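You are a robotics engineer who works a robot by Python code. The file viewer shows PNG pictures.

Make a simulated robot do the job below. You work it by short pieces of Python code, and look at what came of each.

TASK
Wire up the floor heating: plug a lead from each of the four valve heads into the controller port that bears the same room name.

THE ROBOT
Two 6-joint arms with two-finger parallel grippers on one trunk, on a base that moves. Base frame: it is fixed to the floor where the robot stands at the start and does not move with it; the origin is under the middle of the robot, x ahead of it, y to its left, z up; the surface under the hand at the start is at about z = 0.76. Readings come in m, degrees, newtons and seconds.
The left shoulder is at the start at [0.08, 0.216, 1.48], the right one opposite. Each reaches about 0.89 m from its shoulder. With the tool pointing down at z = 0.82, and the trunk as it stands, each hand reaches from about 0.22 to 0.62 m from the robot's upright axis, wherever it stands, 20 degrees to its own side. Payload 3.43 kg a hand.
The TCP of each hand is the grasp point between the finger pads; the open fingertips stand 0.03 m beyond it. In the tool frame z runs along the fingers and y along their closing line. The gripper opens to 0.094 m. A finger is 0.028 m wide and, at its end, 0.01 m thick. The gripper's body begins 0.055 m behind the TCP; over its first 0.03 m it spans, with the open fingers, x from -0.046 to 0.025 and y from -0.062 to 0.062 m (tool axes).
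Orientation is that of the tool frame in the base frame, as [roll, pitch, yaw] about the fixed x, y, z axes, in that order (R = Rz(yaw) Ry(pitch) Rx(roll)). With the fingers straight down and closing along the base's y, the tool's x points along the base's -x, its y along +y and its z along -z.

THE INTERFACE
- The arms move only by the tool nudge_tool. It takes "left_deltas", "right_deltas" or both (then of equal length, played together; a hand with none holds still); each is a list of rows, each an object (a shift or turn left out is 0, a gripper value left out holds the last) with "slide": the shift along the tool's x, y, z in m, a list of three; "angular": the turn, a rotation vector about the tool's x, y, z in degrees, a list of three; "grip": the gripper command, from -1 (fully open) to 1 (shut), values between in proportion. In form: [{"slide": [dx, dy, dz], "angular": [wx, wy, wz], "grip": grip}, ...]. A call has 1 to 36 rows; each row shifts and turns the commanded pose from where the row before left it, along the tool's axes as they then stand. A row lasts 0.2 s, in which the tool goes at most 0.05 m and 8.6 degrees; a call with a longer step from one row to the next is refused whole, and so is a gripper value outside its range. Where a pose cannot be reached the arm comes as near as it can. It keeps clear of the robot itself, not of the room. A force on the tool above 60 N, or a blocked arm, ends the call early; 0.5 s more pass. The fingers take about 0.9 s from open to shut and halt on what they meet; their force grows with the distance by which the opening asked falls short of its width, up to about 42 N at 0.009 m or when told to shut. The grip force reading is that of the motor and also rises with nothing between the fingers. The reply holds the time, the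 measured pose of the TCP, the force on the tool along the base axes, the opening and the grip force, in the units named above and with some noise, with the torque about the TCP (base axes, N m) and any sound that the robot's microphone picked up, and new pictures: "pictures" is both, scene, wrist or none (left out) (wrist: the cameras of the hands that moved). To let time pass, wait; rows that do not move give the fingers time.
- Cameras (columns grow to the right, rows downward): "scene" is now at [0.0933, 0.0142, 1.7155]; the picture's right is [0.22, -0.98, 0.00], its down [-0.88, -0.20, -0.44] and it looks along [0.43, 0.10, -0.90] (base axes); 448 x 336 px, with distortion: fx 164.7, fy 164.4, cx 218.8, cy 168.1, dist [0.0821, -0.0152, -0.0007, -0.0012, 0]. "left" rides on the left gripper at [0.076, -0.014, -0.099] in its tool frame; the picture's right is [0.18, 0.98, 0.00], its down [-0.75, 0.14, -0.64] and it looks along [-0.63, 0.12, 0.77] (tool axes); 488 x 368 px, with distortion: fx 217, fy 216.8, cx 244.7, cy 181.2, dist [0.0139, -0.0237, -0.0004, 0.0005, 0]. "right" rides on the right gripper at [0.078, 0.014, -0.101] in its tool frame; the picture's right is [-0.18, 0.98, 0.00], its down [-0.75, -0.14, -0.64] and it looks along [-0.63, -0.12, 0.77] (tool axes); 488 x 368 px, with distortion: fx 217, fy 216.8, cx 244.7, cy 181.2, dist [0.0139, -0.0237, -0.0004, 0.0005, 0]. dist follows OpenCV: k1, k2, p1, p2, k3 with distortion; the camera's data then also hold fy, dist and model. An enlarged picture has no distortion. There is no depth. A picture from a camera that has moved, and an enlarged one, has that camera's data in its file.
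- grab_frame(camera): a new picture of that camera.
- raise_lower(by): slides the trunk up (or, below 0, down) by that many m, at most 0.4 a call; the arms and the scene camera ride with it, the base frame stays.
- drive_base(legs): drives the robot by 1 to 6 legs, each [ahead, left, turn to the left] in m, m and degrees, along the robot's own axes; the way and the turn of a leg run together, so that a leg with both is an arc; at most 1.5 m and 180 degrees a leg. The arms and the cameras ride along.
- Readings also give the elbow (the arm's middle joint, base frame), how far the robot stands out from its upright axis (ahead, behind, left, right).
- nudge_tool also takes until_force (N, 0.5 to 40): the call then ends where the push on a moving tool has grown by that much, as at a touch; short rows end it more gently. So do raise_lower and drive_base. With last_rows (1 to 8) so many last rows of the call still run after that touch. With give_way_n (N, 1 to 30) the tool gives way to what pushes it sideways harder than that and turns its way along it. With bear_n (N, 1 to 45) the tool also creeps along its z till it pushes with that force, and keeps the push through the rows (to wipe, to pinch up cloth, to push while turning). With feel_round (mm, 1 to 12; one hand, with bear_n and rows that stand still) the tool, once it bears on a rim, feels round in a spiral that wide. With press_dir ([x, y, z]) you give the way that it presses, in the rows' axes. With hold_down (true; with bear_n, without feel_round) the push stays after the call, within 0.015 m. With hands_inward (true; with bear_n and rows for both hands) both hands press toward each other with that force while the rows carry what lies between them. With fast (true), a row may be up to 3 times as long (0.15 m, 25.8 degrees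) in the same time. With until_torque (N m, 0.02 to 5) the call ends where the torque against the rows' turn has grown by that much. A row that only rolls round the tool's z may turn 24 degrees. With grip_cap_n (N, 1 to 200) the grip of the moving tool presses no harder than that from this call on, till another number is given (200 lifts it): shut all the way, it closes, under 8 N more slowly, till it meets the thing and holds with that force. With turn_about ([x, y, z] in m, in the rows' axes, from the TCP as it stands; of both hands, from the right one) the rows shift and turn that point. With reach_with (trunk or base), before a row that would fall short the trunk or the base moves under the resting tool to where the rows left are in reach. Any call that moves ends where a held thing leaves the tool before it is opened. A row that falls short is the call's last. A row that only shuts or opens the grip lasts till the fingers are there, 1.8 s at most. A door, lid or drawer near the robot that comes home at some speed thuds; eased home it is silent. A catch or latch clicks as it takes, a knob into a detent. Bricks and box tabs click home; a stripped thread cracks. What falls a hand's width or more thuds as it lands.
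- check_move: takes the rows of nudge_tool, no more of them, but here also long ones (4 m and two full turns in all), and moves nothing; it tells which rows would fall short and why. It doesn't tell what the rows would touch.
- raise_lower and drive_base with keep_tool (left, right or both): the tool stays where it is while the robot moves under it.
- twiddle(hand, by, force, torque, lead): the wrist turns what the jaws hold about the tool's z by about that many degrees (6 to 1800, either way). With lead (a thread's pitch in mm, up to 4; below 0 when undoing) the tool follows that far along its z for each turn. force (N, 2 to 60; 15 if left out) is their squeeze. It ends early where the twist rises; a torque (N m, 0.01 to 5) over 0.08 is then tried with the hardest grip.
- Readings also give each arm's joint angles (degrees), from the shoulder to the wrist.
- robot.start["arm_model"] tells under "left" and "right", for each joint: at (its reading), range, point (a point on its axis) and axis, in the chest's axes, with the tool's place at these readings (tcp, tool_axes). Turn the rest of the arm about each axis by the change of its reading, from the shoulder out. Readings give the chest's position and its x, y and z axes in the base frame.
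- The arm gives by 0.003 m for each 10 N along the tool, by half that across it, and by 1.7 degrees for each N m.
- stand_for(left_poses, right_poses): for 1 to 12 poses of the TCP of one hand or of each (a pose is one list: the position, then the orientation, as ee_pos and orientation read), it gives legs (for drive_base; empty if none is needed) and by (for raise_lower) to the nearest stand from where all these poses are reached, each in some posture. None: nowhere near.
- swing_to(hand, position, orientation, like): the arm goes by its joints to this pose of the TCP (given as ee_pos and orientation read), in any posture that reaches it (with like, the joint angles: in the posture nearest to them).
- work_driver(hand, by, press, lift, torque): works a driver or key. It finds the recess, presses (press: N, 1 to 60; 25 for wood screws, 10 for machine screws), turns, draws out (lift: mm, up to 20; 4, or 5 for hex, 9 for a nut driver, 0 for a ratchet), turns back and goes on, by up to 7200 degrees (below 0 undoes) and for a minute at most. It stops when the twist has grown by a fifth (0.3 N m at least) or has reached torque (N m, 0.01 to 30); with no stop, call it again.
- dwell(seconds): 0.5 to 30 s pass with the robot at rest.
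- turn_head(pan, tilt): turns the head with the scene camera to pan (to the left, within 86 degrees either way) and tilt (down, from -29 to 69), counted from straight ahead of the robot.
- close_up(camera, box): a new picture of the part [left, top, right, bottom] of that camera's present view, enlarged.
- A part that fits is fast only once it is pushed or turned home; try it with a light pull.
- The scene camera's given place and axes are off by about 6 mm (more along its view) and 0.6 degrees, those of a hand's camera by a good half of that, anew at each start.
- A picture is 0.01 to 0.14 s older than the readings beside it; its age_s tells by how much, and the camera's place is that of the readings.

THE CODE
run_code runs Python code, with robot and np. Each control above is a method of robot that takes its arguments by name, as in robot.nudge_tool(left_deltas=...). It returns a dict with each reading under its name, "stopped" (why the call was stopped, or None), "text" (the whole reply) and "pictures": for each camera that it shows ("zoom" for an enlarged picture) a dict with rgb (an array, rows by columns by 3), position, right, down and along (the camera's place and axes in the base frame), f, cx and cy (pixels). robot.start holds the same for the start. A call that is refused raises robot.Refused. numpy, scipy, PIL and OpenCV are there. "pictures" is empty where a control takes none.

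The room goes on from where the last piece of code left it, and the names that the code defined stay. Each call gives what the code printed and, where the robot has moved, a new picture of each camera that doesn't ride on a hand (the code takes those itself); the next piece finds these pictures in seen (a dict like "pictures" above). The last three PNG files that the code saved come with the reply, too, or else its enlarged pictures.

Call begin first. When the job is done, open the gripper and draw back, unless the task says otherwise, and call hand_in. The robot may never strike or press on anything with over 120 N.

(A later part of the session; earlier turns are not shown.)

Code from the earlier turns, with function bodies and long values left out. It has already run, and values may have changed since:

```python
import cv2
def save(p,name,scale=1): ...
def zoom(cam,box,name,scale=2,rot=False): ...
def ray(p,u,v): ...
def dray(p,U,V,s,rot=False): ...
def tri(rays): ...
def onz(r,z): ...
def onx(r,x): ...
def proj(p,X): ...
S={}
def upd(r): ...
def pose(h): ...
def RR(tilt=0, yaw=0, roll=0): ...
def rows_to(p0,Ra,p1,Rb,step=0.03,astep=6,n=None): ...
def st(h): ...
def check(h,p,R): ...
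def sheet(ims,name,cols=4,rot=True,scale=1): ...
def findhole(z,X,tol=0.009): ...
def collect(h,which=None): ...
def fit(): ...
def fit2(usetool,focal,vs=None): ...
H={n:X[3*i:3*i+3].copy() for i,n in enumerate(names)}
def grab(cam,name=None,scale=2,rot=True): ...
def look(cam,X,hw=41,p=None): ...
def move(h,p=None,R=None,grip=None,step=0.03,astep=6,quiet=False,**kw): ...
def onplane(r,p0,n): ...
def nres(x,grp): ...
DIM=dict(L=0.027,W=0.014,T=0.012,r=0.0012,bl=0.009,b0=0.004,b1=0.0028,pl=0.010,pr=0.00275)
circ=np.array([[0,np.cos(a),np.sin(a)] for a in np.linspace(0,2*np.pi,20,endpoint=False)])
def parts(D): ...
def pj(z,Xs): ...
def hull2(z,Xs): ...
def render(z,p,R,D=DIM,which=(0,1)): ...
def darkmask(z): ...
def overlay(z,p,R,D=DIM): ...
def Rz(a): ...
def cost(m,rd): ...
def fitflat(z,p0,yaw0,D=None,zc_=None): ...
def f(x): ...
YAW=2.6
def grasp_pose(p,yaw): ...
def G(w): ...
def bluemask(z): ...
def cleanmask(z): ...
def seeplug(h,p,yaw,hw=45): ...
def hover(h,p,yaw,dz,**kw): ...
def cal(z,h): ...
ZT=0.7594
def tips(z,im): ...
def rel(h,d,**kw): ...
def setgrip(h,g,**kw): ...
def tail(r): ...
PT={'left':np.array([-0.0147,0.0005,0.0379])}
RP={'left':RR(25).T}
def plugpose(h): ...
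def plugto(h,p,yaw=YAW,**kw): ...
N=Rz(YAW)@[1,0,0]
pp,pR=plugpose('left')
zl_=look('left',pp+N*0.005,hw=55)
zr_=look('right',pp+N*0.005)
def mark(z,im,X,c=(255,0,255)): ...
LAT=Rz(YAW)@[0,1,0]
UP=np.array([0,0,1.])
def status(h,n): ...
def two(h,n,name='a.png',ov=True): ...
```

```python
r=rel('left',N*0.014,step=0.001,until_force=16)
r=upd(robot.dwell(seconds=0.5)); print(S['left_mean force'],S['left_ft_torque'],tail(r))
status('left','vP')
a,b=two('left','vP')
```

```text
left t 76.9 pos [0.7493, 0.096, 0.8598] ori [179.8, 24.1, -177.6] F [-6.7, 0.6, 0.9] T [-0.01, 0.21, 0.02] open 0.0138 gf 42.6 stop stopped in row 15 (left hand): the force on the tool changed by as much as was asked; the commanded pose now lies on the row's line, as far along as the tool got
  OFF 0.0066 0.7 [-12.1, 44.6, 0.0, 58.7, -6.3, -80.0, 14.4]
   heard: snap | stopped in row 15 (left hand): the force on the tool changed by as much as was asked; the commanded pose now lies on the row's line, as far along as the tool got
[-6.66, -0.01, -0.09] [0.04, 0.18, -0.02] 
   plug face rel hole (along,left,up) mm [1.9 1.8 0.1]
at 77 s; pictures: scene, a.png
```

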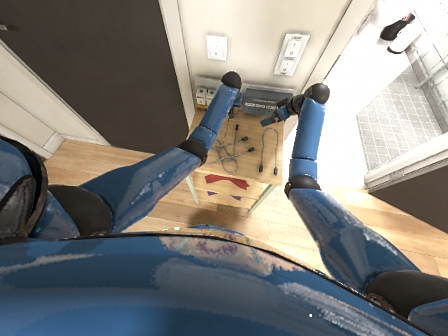

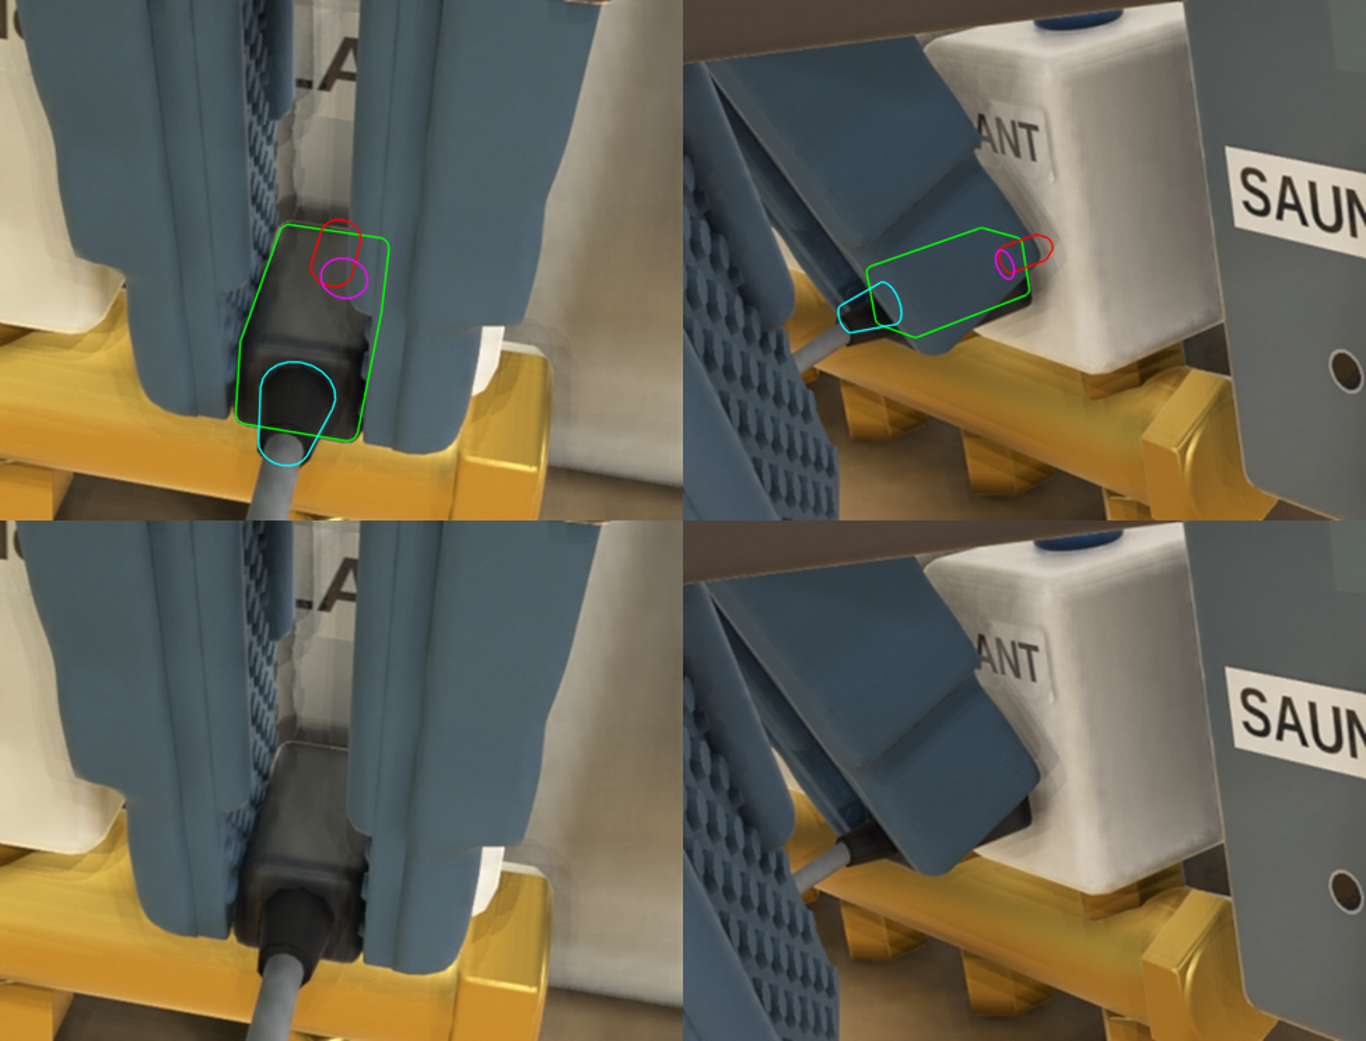

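```python
def meanF(h):
    r=upd(robot.dwell(seconds=0.6)); return np.array(S[h+'_mean force'])
def pulltest(h,n):
    for i in range(8):
        F=meanF(h); f=F@N
        print('   F',F,'along %.1f'%(Rz(YAW).T@(plugpose(h)[0]-H[n])*1000)[0])
        if f>2.0: break
        r=rel(h,-N*(0.0012 if f<-4 else 0.0005),quiet=True)
    return f
pulltest('left','vP')
```

```text
F [-5.7  -0.27 -0.97] along 1.8
   F [-3.81 -0.2  -1.13] along 1.9
   F [-1.28 -0.22 -1.6 ] along 1.8
   F [-1.33 -0.05 -1.98] along 1.8
   F [ 1.01  0.66 -1.77] along 2.0
   F [ 1.37  0.77 -1.1 ] along 1.9
   F [ 3.79  1.05 -1.12] along 1.9
at 84 s; pictures: scene
```

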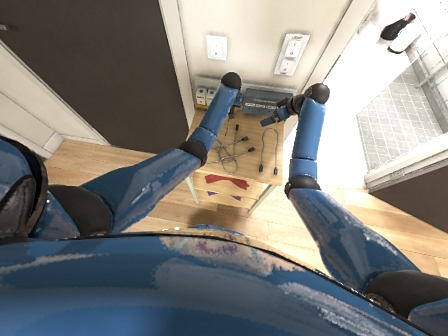

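```python
def release(h):
    rel(h,N*0.001,quiet=True)
    setgrip(h,G(0.028))
    rel(h,-N*0.012+UP*0.02,step=0.008,quiet=True)
    rel(h,-N*0.035+UP*0.04,step=0.02)
release('left')
def overview(name='b.png'):
    sc=grab('scene'); 
    uv=np.array([proj(sc,X) for X in ([0.42,0.27,0.76],[0.42,-0.2,0.76],[0.79,0.28,0.85],[0.79,-0.19,0.85])])
    return zoom('scene',[uv[:,0].min()-3,uv[:,1].min()-3,uv[:,0].max()+3,uv[:,1].max()+3],name,2.7)
z=look('right',H['vP']-N*0.02); sheet([z['rgb']],'a.png',1,scale=1.6)
move('left',[0.62,0.27,0.93],RR(25,0))
zs=overview()
grab('left','l.png');
```

```text
left t 85.6 pos [0.7477, 0.0944, 0.8595] ori [-179.9, 24.8, -177.5] F [0.1, 0.0, -0.2] T [0.05, 0.04, 0.0] open 0.0278 gf 0.0 stop None
   meanF [-0.36, 0.21, 0.29]  
left t 87.5 pos [0.7003, 0.0923, 0.9211] ori [-179.9, 24.9, -177.5] F [-0.2, -0.1, -0.8] T [0.02, 0.0, -0.05] open 0.0278 gf 0.2 stop None
left t 89.4 pos [0.6205, 0.2705, 0.928] ori [179.7, 24.9, -179.8] F [0.1, 0.2, 0.7] T [-0.01, 0.01, 0.0] open 0.0278 gf 0.1 stop None
at 89 s; pictures: scene, a.png, b.png, l.png
```

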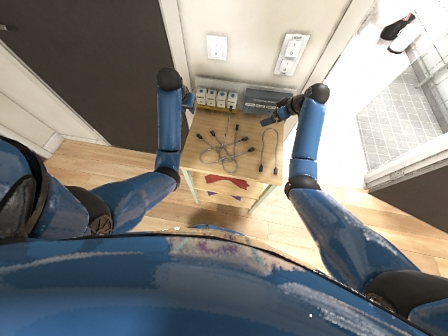

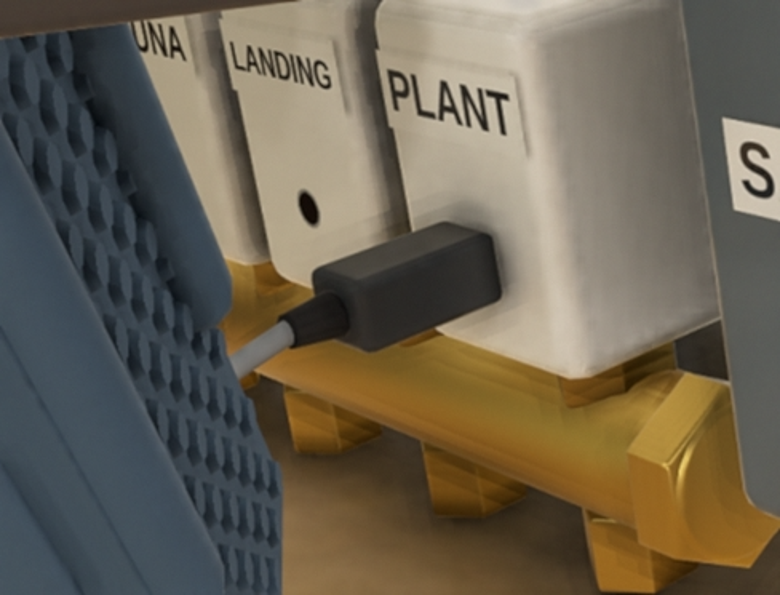

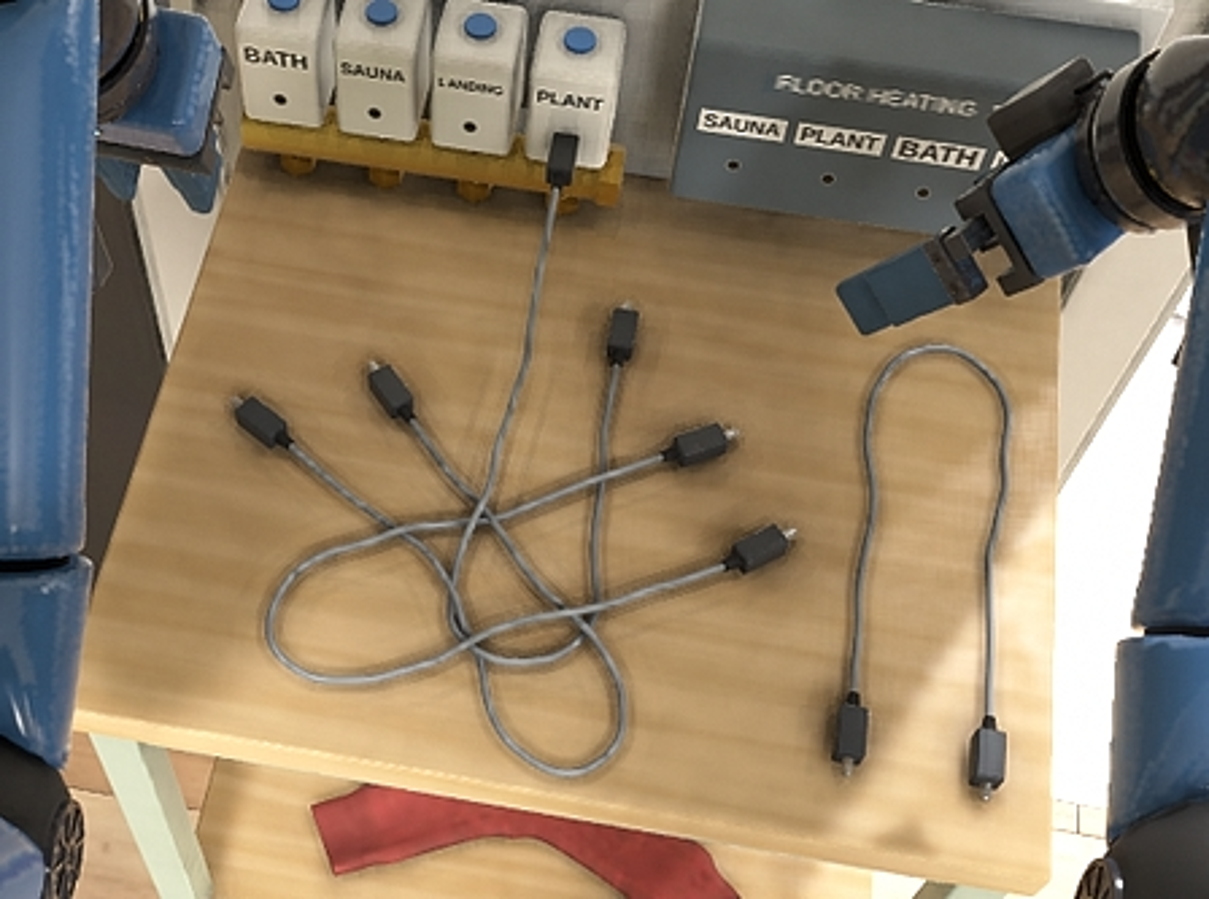

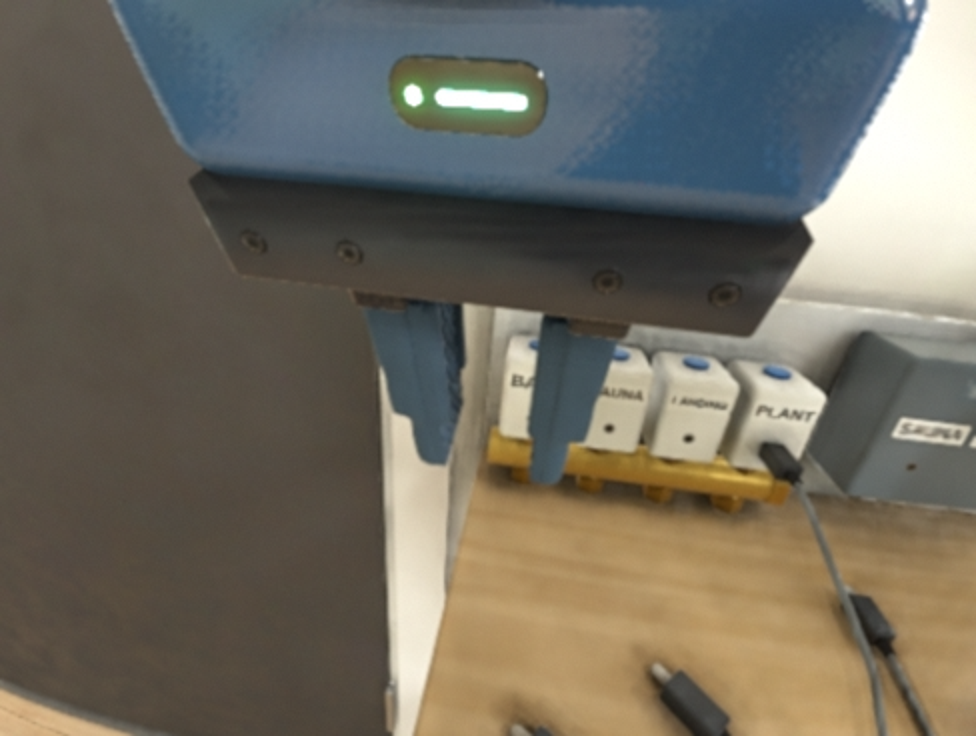

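```python
def rough(z,a,b,s=2.7):
    # a: pin end of body, b: boot end, in displayed overview
    p=onz(dray(z,*a,s),ZT+0.008); q=onz(dray(z,*b,s),ZT+0.008); d=p-q
    p[2]=ZT+0.006
    return p,np.degrees(np.arctan2(d[1],d[0]))
def seeplug(h,p,yaw,hw=55,zt=None):
    z=look(h,np.array(p)-Rz(yaw)@[0.013,0,0],hw=hw)
    p,yaw,q=fitflat(z,p,yaw,DIM,(zt or ZT)+0.006)
    print(' plug',p,round(yaw,1),round(q,2),'in tool',z['tR'].T@(p-z['tp']))
    return p,yaw,tips(z,overlay(z,p,Rz(yaw)))
def approach(h,p,yaw):
    hover(h,p,yaw,0.05,grip=G(0.036))
    p,yaw,i1=seeplug(h,p,yaw)
    hover(h,p,yaw,0.022)
    p,yaw,i2=seeplug(h,p,yaw)
    sheet([i1,i2],'a.png',2,scale=1.3); grab(h,'l.png')
    return p,yaw
def touch(h,d=0.016):
    r=rel(h,[0,0,-d],step=0.001,until_force=2.5,quiet=True)
    print(' touch z %.4f'%S[h+'_ee_pos'][2],'stopped' if r['stopped'] else 'NO TOUCH')
    return r['stopped']
WANT={'left':np.array([0.0292,0.0005]),'right':np.array([0.0292,0.0])}
def settle(h,p,yaw):
    hover(h,p,yaw,0.008,quiet=True)
    p,yaw,i1=seeplug(h,p,yaw)
    hover(h,p,yaw,0.005,quiet=True)
    for k in range(3):
        touch(h)
        tp,tR=pose(h); zt=tp[2]-0.0331
        p,yaw,i2=seeplug(h,p,yaw,zt=zt)
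        gy=np.degrees(np.arctan2(-tR[0,1],tR[1,1]))
        e=(Rz(gy).T@(p-tp))[:2]-WANT[h]; print(' err',e,'yaw err %.1f'%(yaw-gy))
        if abs(e[0])<0.0012 and abs(e[1])<0.0025 or k==2: break
        rel(h,[0,0,0.003],quiet=True); rel(h,Rz(gy)@[e[0],e[1],0],quiet=True)
    sheet([i1,i2],'a.png',2,scale=1.3)
    return p,yaw,zt
def take(h,p,yaw,zt):
    rel(h,[0,0,0.0008],quiet=True); setgrip(h,1)
    tp,tR=pose(h)
    p,yaw,im=seeplug(h,p,yaw,zt=tp[2]-0.0339)
    PT[h]=tR.T@(p-tp); PT[h][1]=WANT[h][1]; RP[h]=RR(25).T
    sheet([im],'b.png',1,scale=1.5)
p,yaw=rough(zs,(378,370),(412,420)); print(p,yaw)
p,yaw=approach('left',p,yaw)
```

```text
[0.6388 0.1785 0.7654] 42.1522678049299
left t 91.3 pos [0.6171, 0.1574, 0.8437] ori [-179.9, 24.9, -138.4] F [0.1, 0.8, -0.6] T [0.01, -0.01, 0.01] open 0.036 gf 0.1 stop None
 plug [0.6451 0.1722 0.7654] 43.9 0.98 in tool [ 0.005  -0.0074  0.084 ]
left t 92.1 pos [0.6257, 0.1528, 0.8153] ori [180.0, 24.8, -136.1] F [-0.3, -0.6, -0.4] T [-0.01, 0.04, 0.0] open 0.036 gf 0.0 stop None
 plug [0.6455 0.1732 0.7654] 44.4 0.96 in tool [-0.0049  0.001   0.0572]
at 92 s; pictures: scene, a.png, l.png
```

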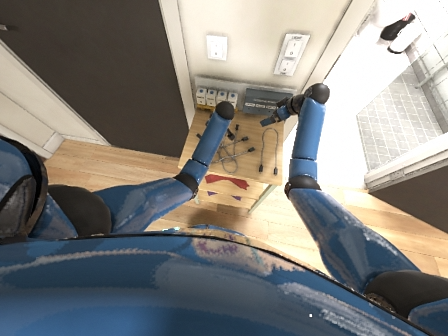

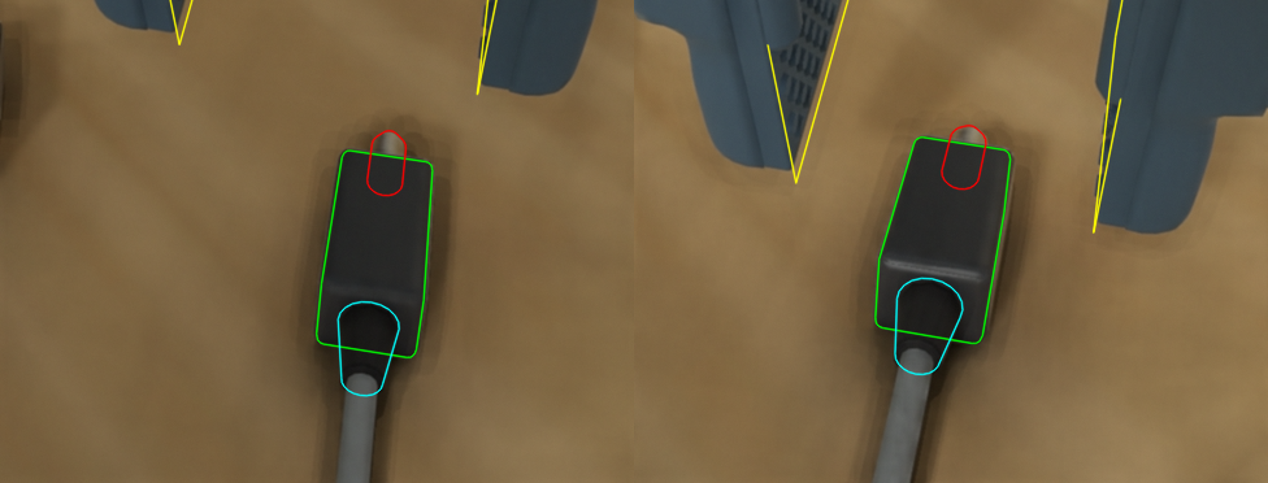

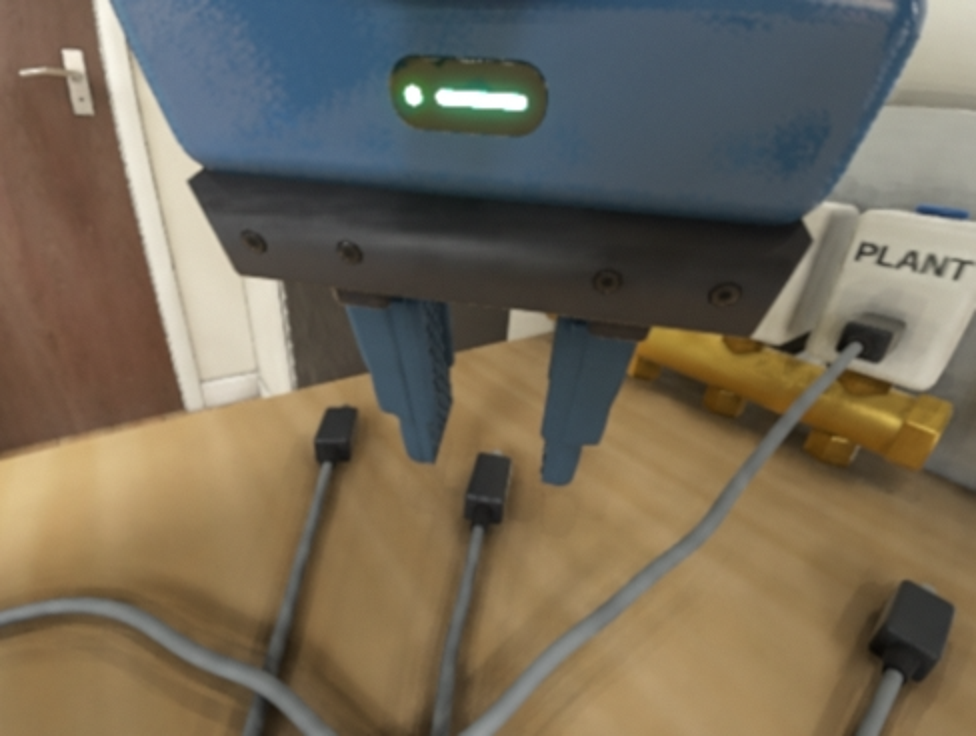

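```python
p,yaw,zt=settle('left',p,yaw)
take('left',p,yaw,zt)
```

```text
plug [0.6468 0.1749 0.7654] 44.9 0.94 in tool [-0.0116 -0.0008  0.0461]
   stopped in row 9 (left hand): the force on the tool changed by as much as was asked; the commanded pose now lies on the row's line, as far along as the tool got
 touch z 0.7936 stopped
 plug [0.6449 0.1731 0.7665] 45.4 0.83 in tool [-0.0129 -0.0002  0.0361]
 err [-0.002  -0.0008] yaw err 0.4
   stopped in row 5 (left hand): the force on the tool changed by as much as was asked; the commanded pose now lies on the row's line, as far along as the tool got
 touch z 0.7929 stopped
 plug [0.6458 0.1741 0.7658] 45.4 0.84 in tool [-0.015   0.0006  0.0371]
 err [0.0002 0.    ] yaw err 0.4
left t 100.1 pos [0.6255, 0.1541, 0.7937] ori [-179.8, 25.2, -134.9] F [0.0, 0.0, 0.2] T [-0.04, -0.02, 0.0] open 0.0136 gf 41.9 stop None
   meanF [0.24, -0.22, 0.14]  
 plug [0.6415 0.1783 0.7658] 56.5 0.83 in tool [-0.0139  0.0058  0.0373]
at 100 s; pictures: scene, a.png, b.png
```

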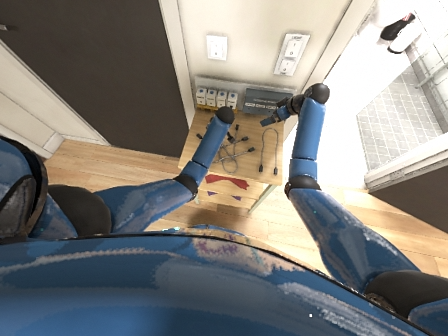

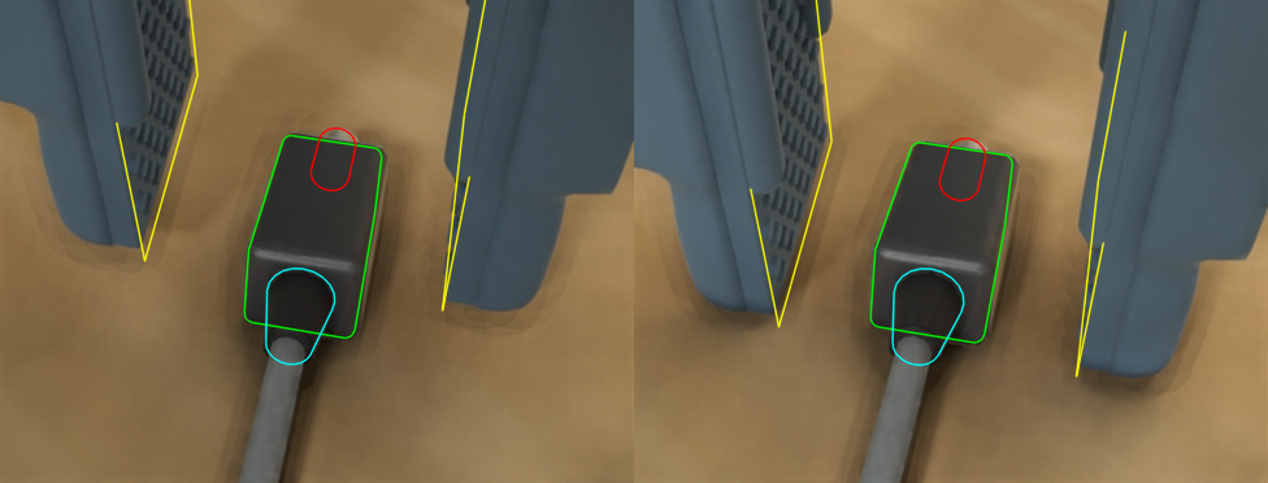

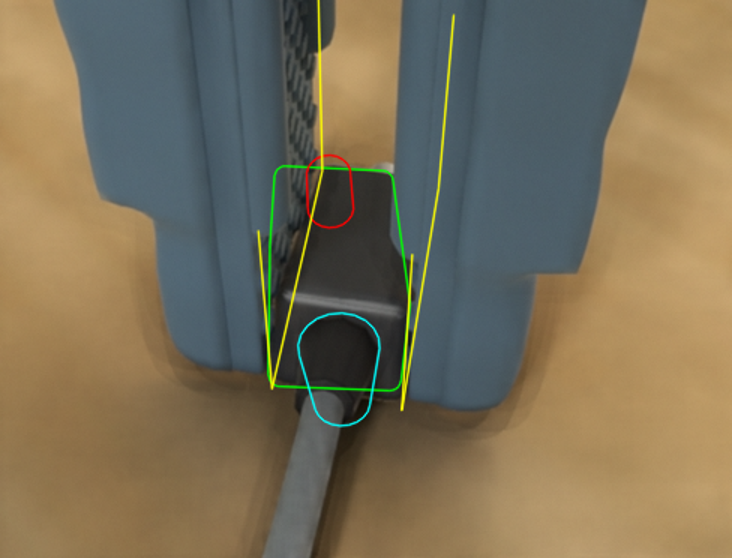

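```python
def take(h,p,yaw,zt):
    tp,tR=pose(h); PT[h]=tR.T@(p-tp-[0,0,0.0008]); PT[h][1]=WANT[h][1]; RP[h]=RR(25).T
    rel(h,[0,0,0.0008],quiet=True); setgrip(h,1)
    pp,pR=plugpose(h); z=look(h,pp-pR[:,0]*0.013,hw=55)
    sheet([overlay(z,pp,pR),z['rgb']],'b.png',2,scale=1.2)
PT['left']=np.array([-0.0147,0.0005,0.0378])
BIAS={'left':np.array([0.0019,0.0013,0.0004]),'right':np.zeros(3)}
def pre(h,n,gap,**kw):
    return plugto(h,H[n]+Rz(YAW)@BIAS[h]-N*(0.010+gap),**kw)
rel('left',[0,0,0.04],step=0.01,until_force=4)
plugto('left',H['vS']-N*0.05,yaw=15,step=0.01,astep=3,until_force=4)
pre('left','vS',0.008,step=0.008,astep=3,until_force=4)
move('right',[0.69,-0.06,0.91],RR(32,60))
print(meanF('left')); status('left','vS')
a,b=two('left','vS'); zs=overview()
```

```text
left t 102.2 pos [0.6244, 0.1528, 0.8342] ori [-179.8, 25.2, -134.9] F [0.1, 0.0, -0.7] T [-0.01, -0.01, 0.01] open 0.0136 gf 41.8 stop None
left t 106.1 pos [0.6945, 0.1929, 0.8593] ori [-180.0, 25.1, -165.1] F [-0.4, -0.1, -0.5] T [-0.02, -0.02, 0.04] open 0.0136 gf 42.1 stop None
left t 108.0 pos [0.7256, 0.2046, 0.8599] ori [179.8, 24.8, -177.4] F [0.0, 0.2, -0.4] T [0.02, 0.02, 0.02] open 0.0136 gf 42.0 stop None
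right t 108.8 pos [0.688, -0.0618, 0.9105] ori [-179.9, 32.0, -120.0] F [-0.2, -0.4, -0.1] T [-0.01, 0.01, -0.01] open 0.094 gf 0.0 stop None
[-0.38  0.15 -0.1 ]
   plug face rel hole (along,left,up) mm [-16.6   2.9  -0.1]
at 109 s; pictures: scene, a.png, b.png
```

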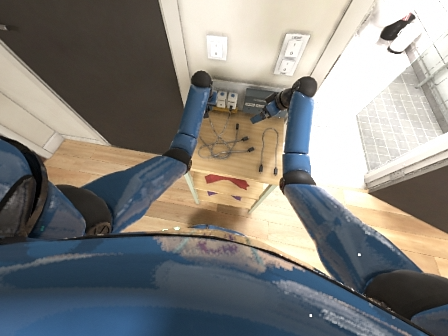

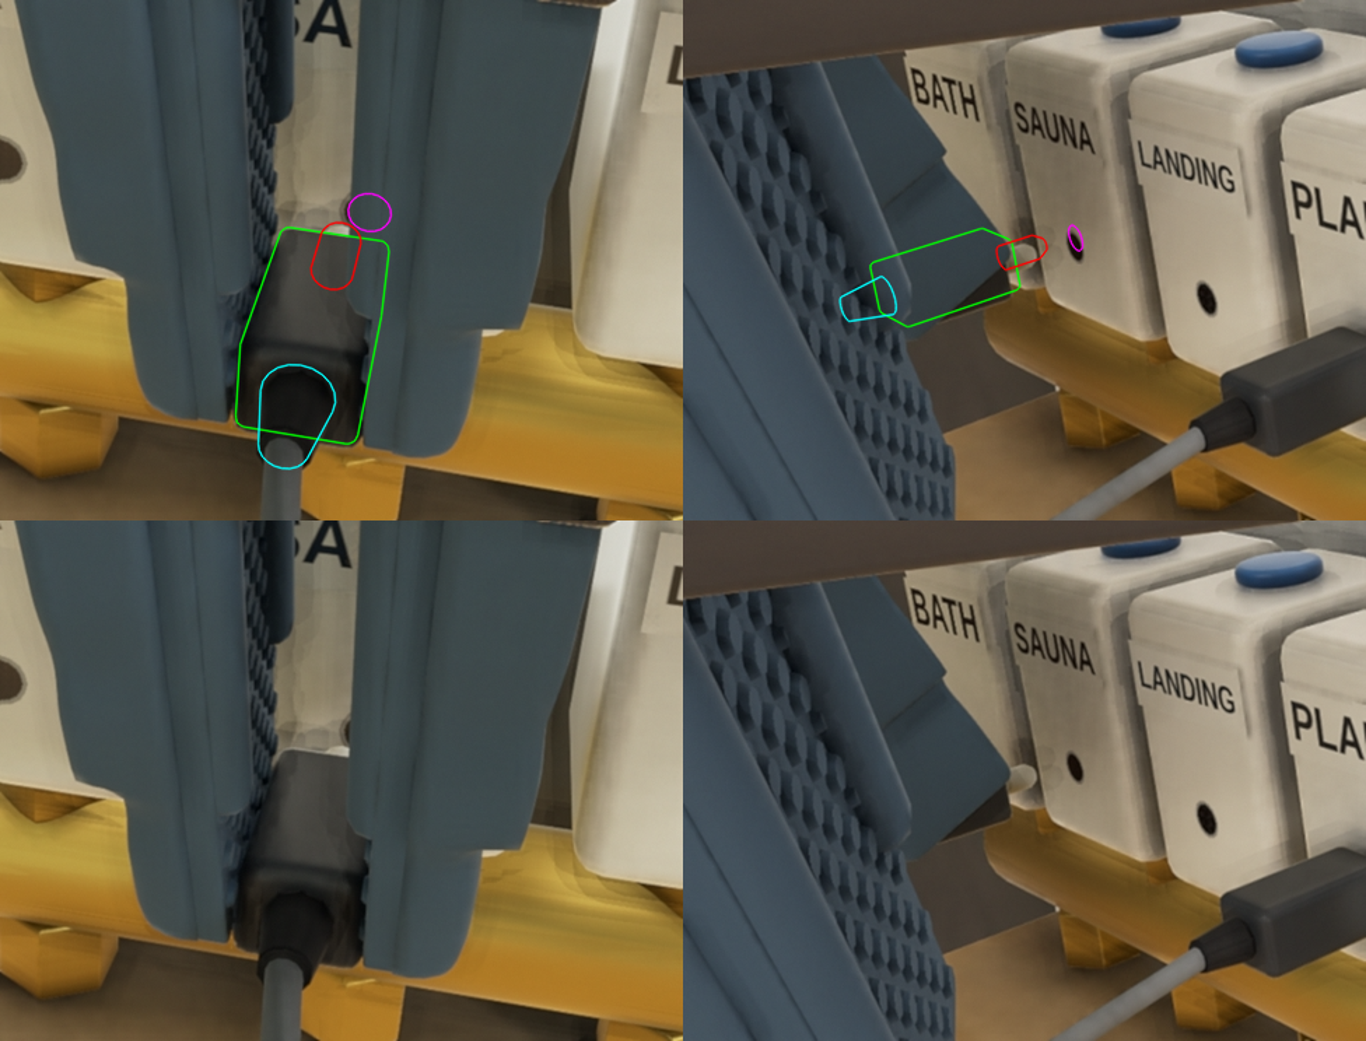

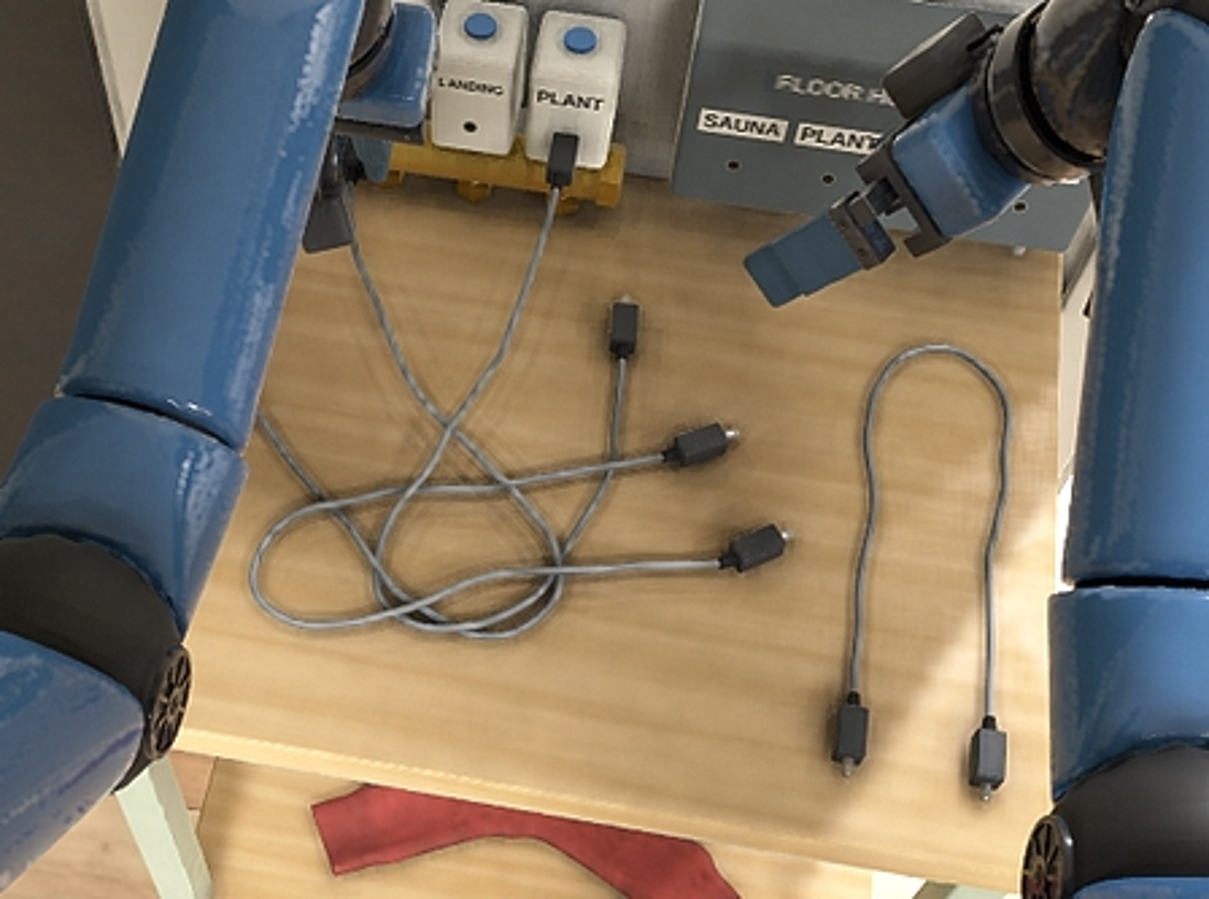

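```python
rel('left',N*0.005-LAT*0.002-UP*0.0013,step=0.003)
status('left','vS')
a,b=two('left','vS')
```

```text
left t 110.2 pos [0.7297, 0.2021, 0.8595] ori [179.8, 24.8, -177.4] F [-0.2, 0.5, -0.4] T [-0.03, 0.02, 0.01] open 0.0136 gf 41.7 stop None
   plug face rel hole (along,left,up) mm [-12.5   0.4  -0.5]
at 110 s; pictures: scene, a.png
```

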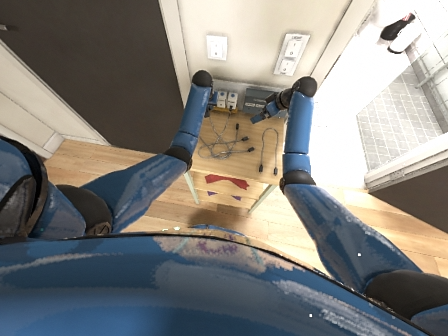

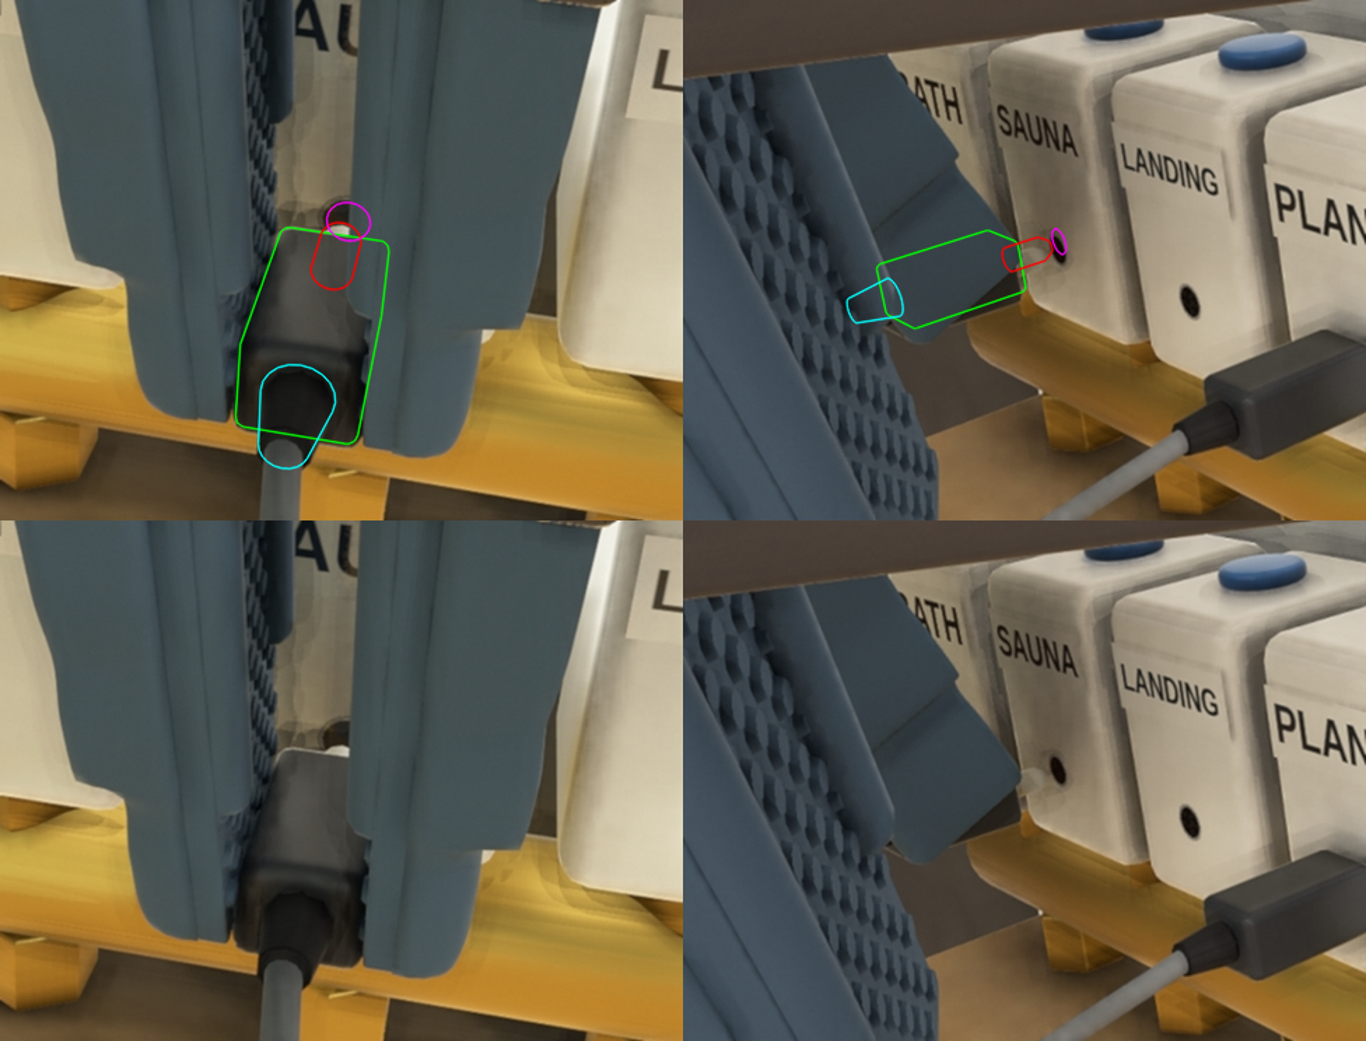

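```python
def push(h,n,minin=-0.0075):
    r=rel(h,N*0.020,step=0.001,until_force=5,quiet=True)
    print(meanF(h)); d=status(h,n)
    if d[0]-BIAS[h][0]<minin-0.001: print('not in?'); return False
    r=rel(h,N*0.014,step=0.001,until_force=16,quiet=True)
    print(meanF(h)); d=status(h,n); return True
ok=push('left','vS')
a,b=two('left','vS',ov=False)
```

```text
stopped in row 6 (left hand): the force on the tool changed by as much as was asked; the commanded pose now lies on the row's line, as far along as the tool got
[-0.84  0.04  0.92]
   plug face rel hole (along,left,up) mm [-8.2  1.  -1.1]
not in?
at 112 s; pictures: scene, a.png
```

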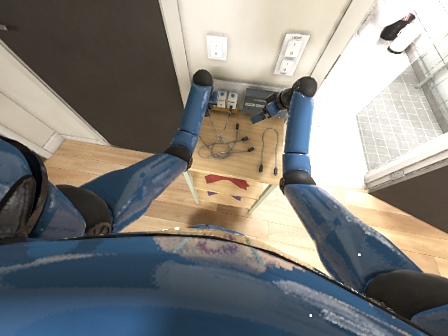

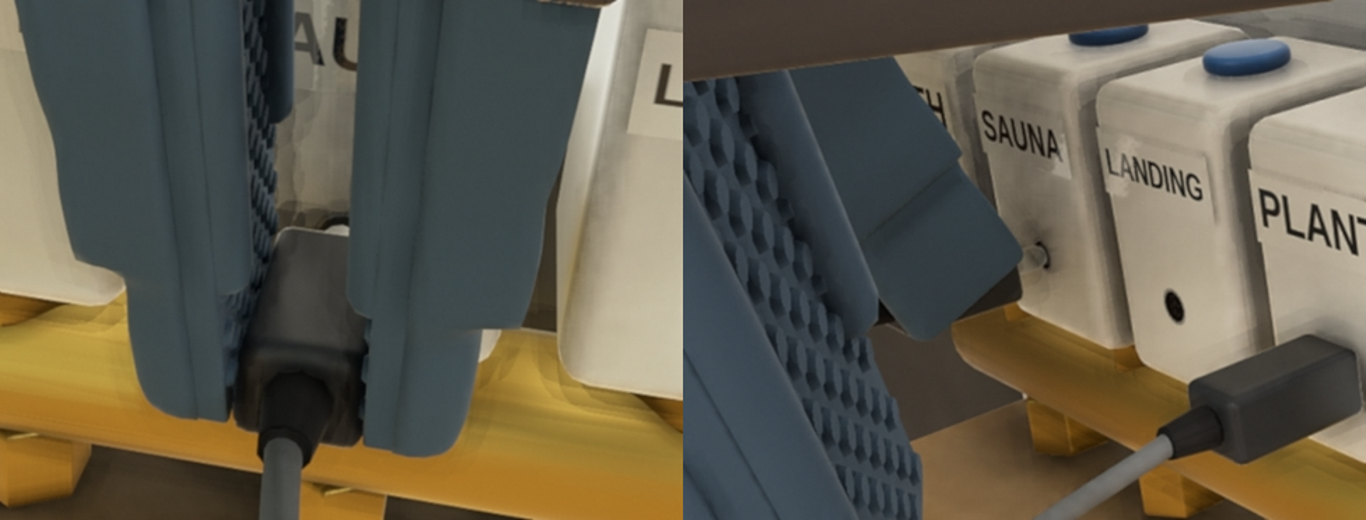

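```python
rel('left',UP*0.0005,quiet=True)
r=rel('left',N*0.016,step=0.001,until_force=8)
print(meanF('left')); d=status('left','vS')
a,b=two('left','vS',ov=False)
```

```text
left t 115.2 pos [0.7395, 0.2021, 0.8595] ori [179.7, 24.4, -177.4] F [-3.9, -0.5, 0.8] T [-0.01, 0.07, 0.0] open 0.0136 gf 41.6 stop stopped in row 11 (left hand): the force on the tool changed by as much as was asked; the commanded pose now lies on the row's line, as far along as the tool got
  OFF 0.0105 0.4 [-1.8, 39.9, 0.0, 67.6, -2.2, -83.2, 4.3]
   stopped in row 11 (left hand): the force on the tool changed by as much as was asked; the commanded pose now lies on the row's line, as far along as the tool got
[-3.42 -0.71  0.82]
   plug face rel hole (along,left,up) mm [-2.9  0.1 -0.7]
at 116 s; pictures: scene, a.png
```

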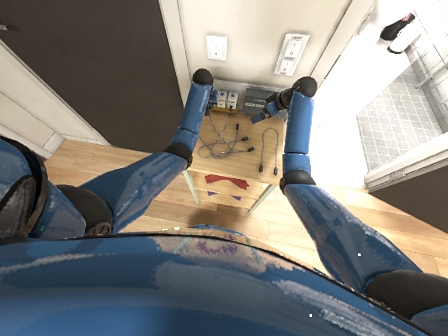

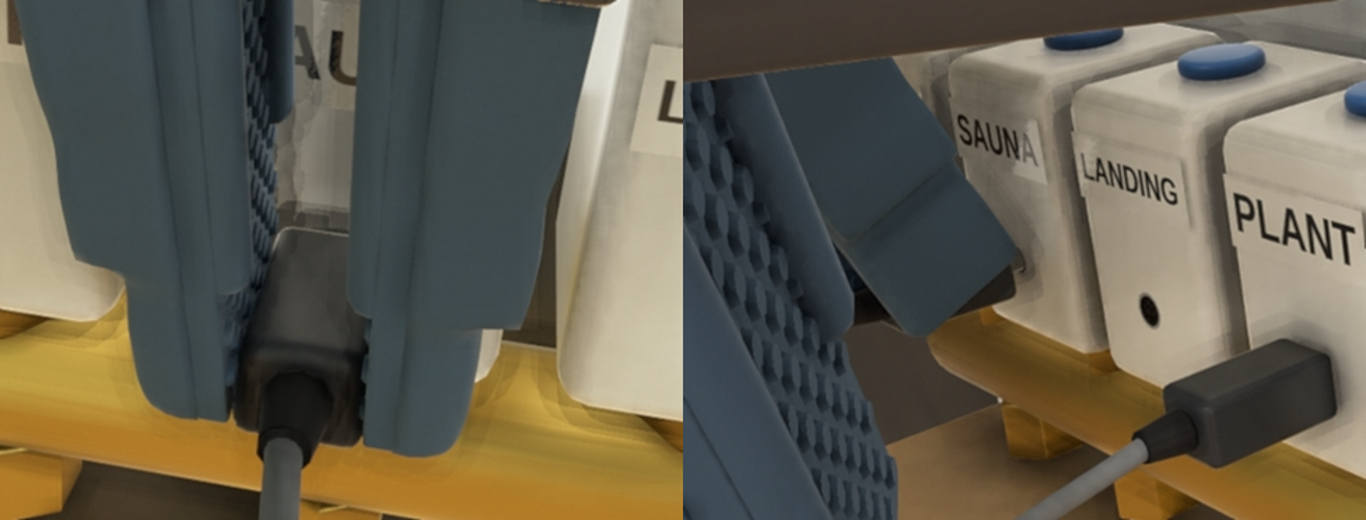

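```python
r=rel('left',N*0.012,step=0.001,until_force=14)
print(meanF('left')); d=status('left','vS')
if 'snap' in r['text']:
    pulltest('left','vS')
a,b=two('left','vS',ov=False)
```

```text
left t 118.8 pos [0.7426, 0.2038, 0.8599] ori [179.9, 24.2, -177.3] F [-2.5, -1.5, 0.1] T [0.0, 0.04, -0.01] open 0.0136 gf 42.0 stop stopped in row 12 (left hand): the force on the tool changed by as much as was asked; the commanded pose now lies on the row's line, as far along as the tool got
  OFF 0.0088 0.5 [-1.7, 40.9, 0.0, 65.8, -1.8, -82.5, 4.2]
   heard: snap | stopped in row 12 (left hand): the force on the tool changed by as much as was asked; the commanded pose now lies on the row's line, as far along as the tool got
[-4.66 -0.43  1.01]
   plug face rel hole (along,left,up) mm [ 0.3  1.6 -0.3]
   F [-5.41  0.14  0.89] along 0.3
   F [-3.69 -0.73  0.56] along 0.2
   F [-3.25 -1.04  0.75] along 0.2
   F [-0.78 -0.14  0.36] along 0.2
   F [0.55 0.33 0.54] along 0.3
   F [2.15 0.81 1.42] along 0.2
at 125 s; pictures: scene, a.png
```

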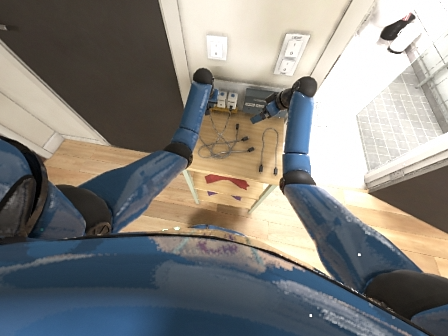

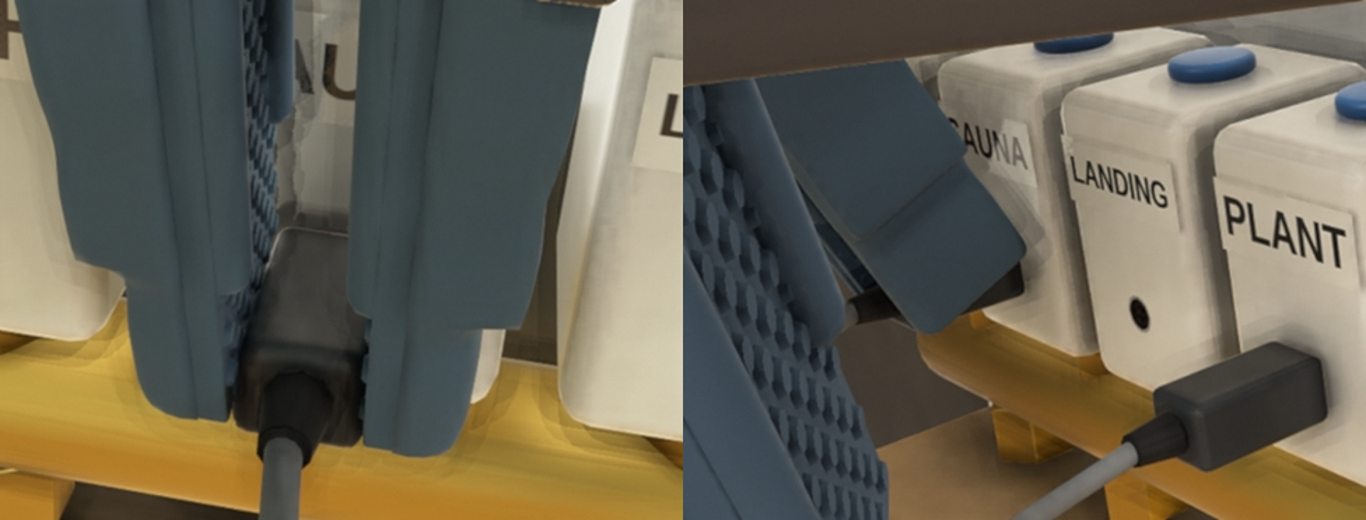

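```python
release('left')
z=look('right',H['vS']-N*0.02); sheet([z['rgb']],'a.png',1,scale=1.6)
move('right',[0.64,-0.20,0.93],RR(25,10))
move('left',[0.62,0.34,0.95],RR(25,-20))
zs=overview()
grab('left','l.png');
```

```text
left t 127.3 pos [0.7423, 0.2025, 0.8616] ori [179.9, 24.7, -177.4] F [0.4, 0.7, -0.9] T [-0.03, 0.0, 0.0] open 0.0276 gf 0.1 stop None
   meanF [0.02, -0.17, -0.22]  
left t 129.3 pos [0.6969, 0.2004, 0.9201] ori [179.9, 24.7, -177.4] F [-0.1, 0.2, 0.9] T [-0.02, -0.01, 0.03] open 0.0276 gf 0.1 stop None
right t 131.6 pos [0.6424, -0.2008, 0.9316] ori [179.9, 25.0, -169.8] F [0.4, -0.4, -0.2] T [0.01, 0.0, 0.01] open 0.094 gf 0.1 stop None
left t 133.4 pos [0.6186, 0.3391, 0.9487] ori [179.7, 25.3, 159.6] F [-0.3, -0.4, 0.3] T [-0.01, -0.02, -0.02] open 0.0276 gf 0.0 stop None
at 133 s; pictures: scene, a.png, b.png, l.png
```

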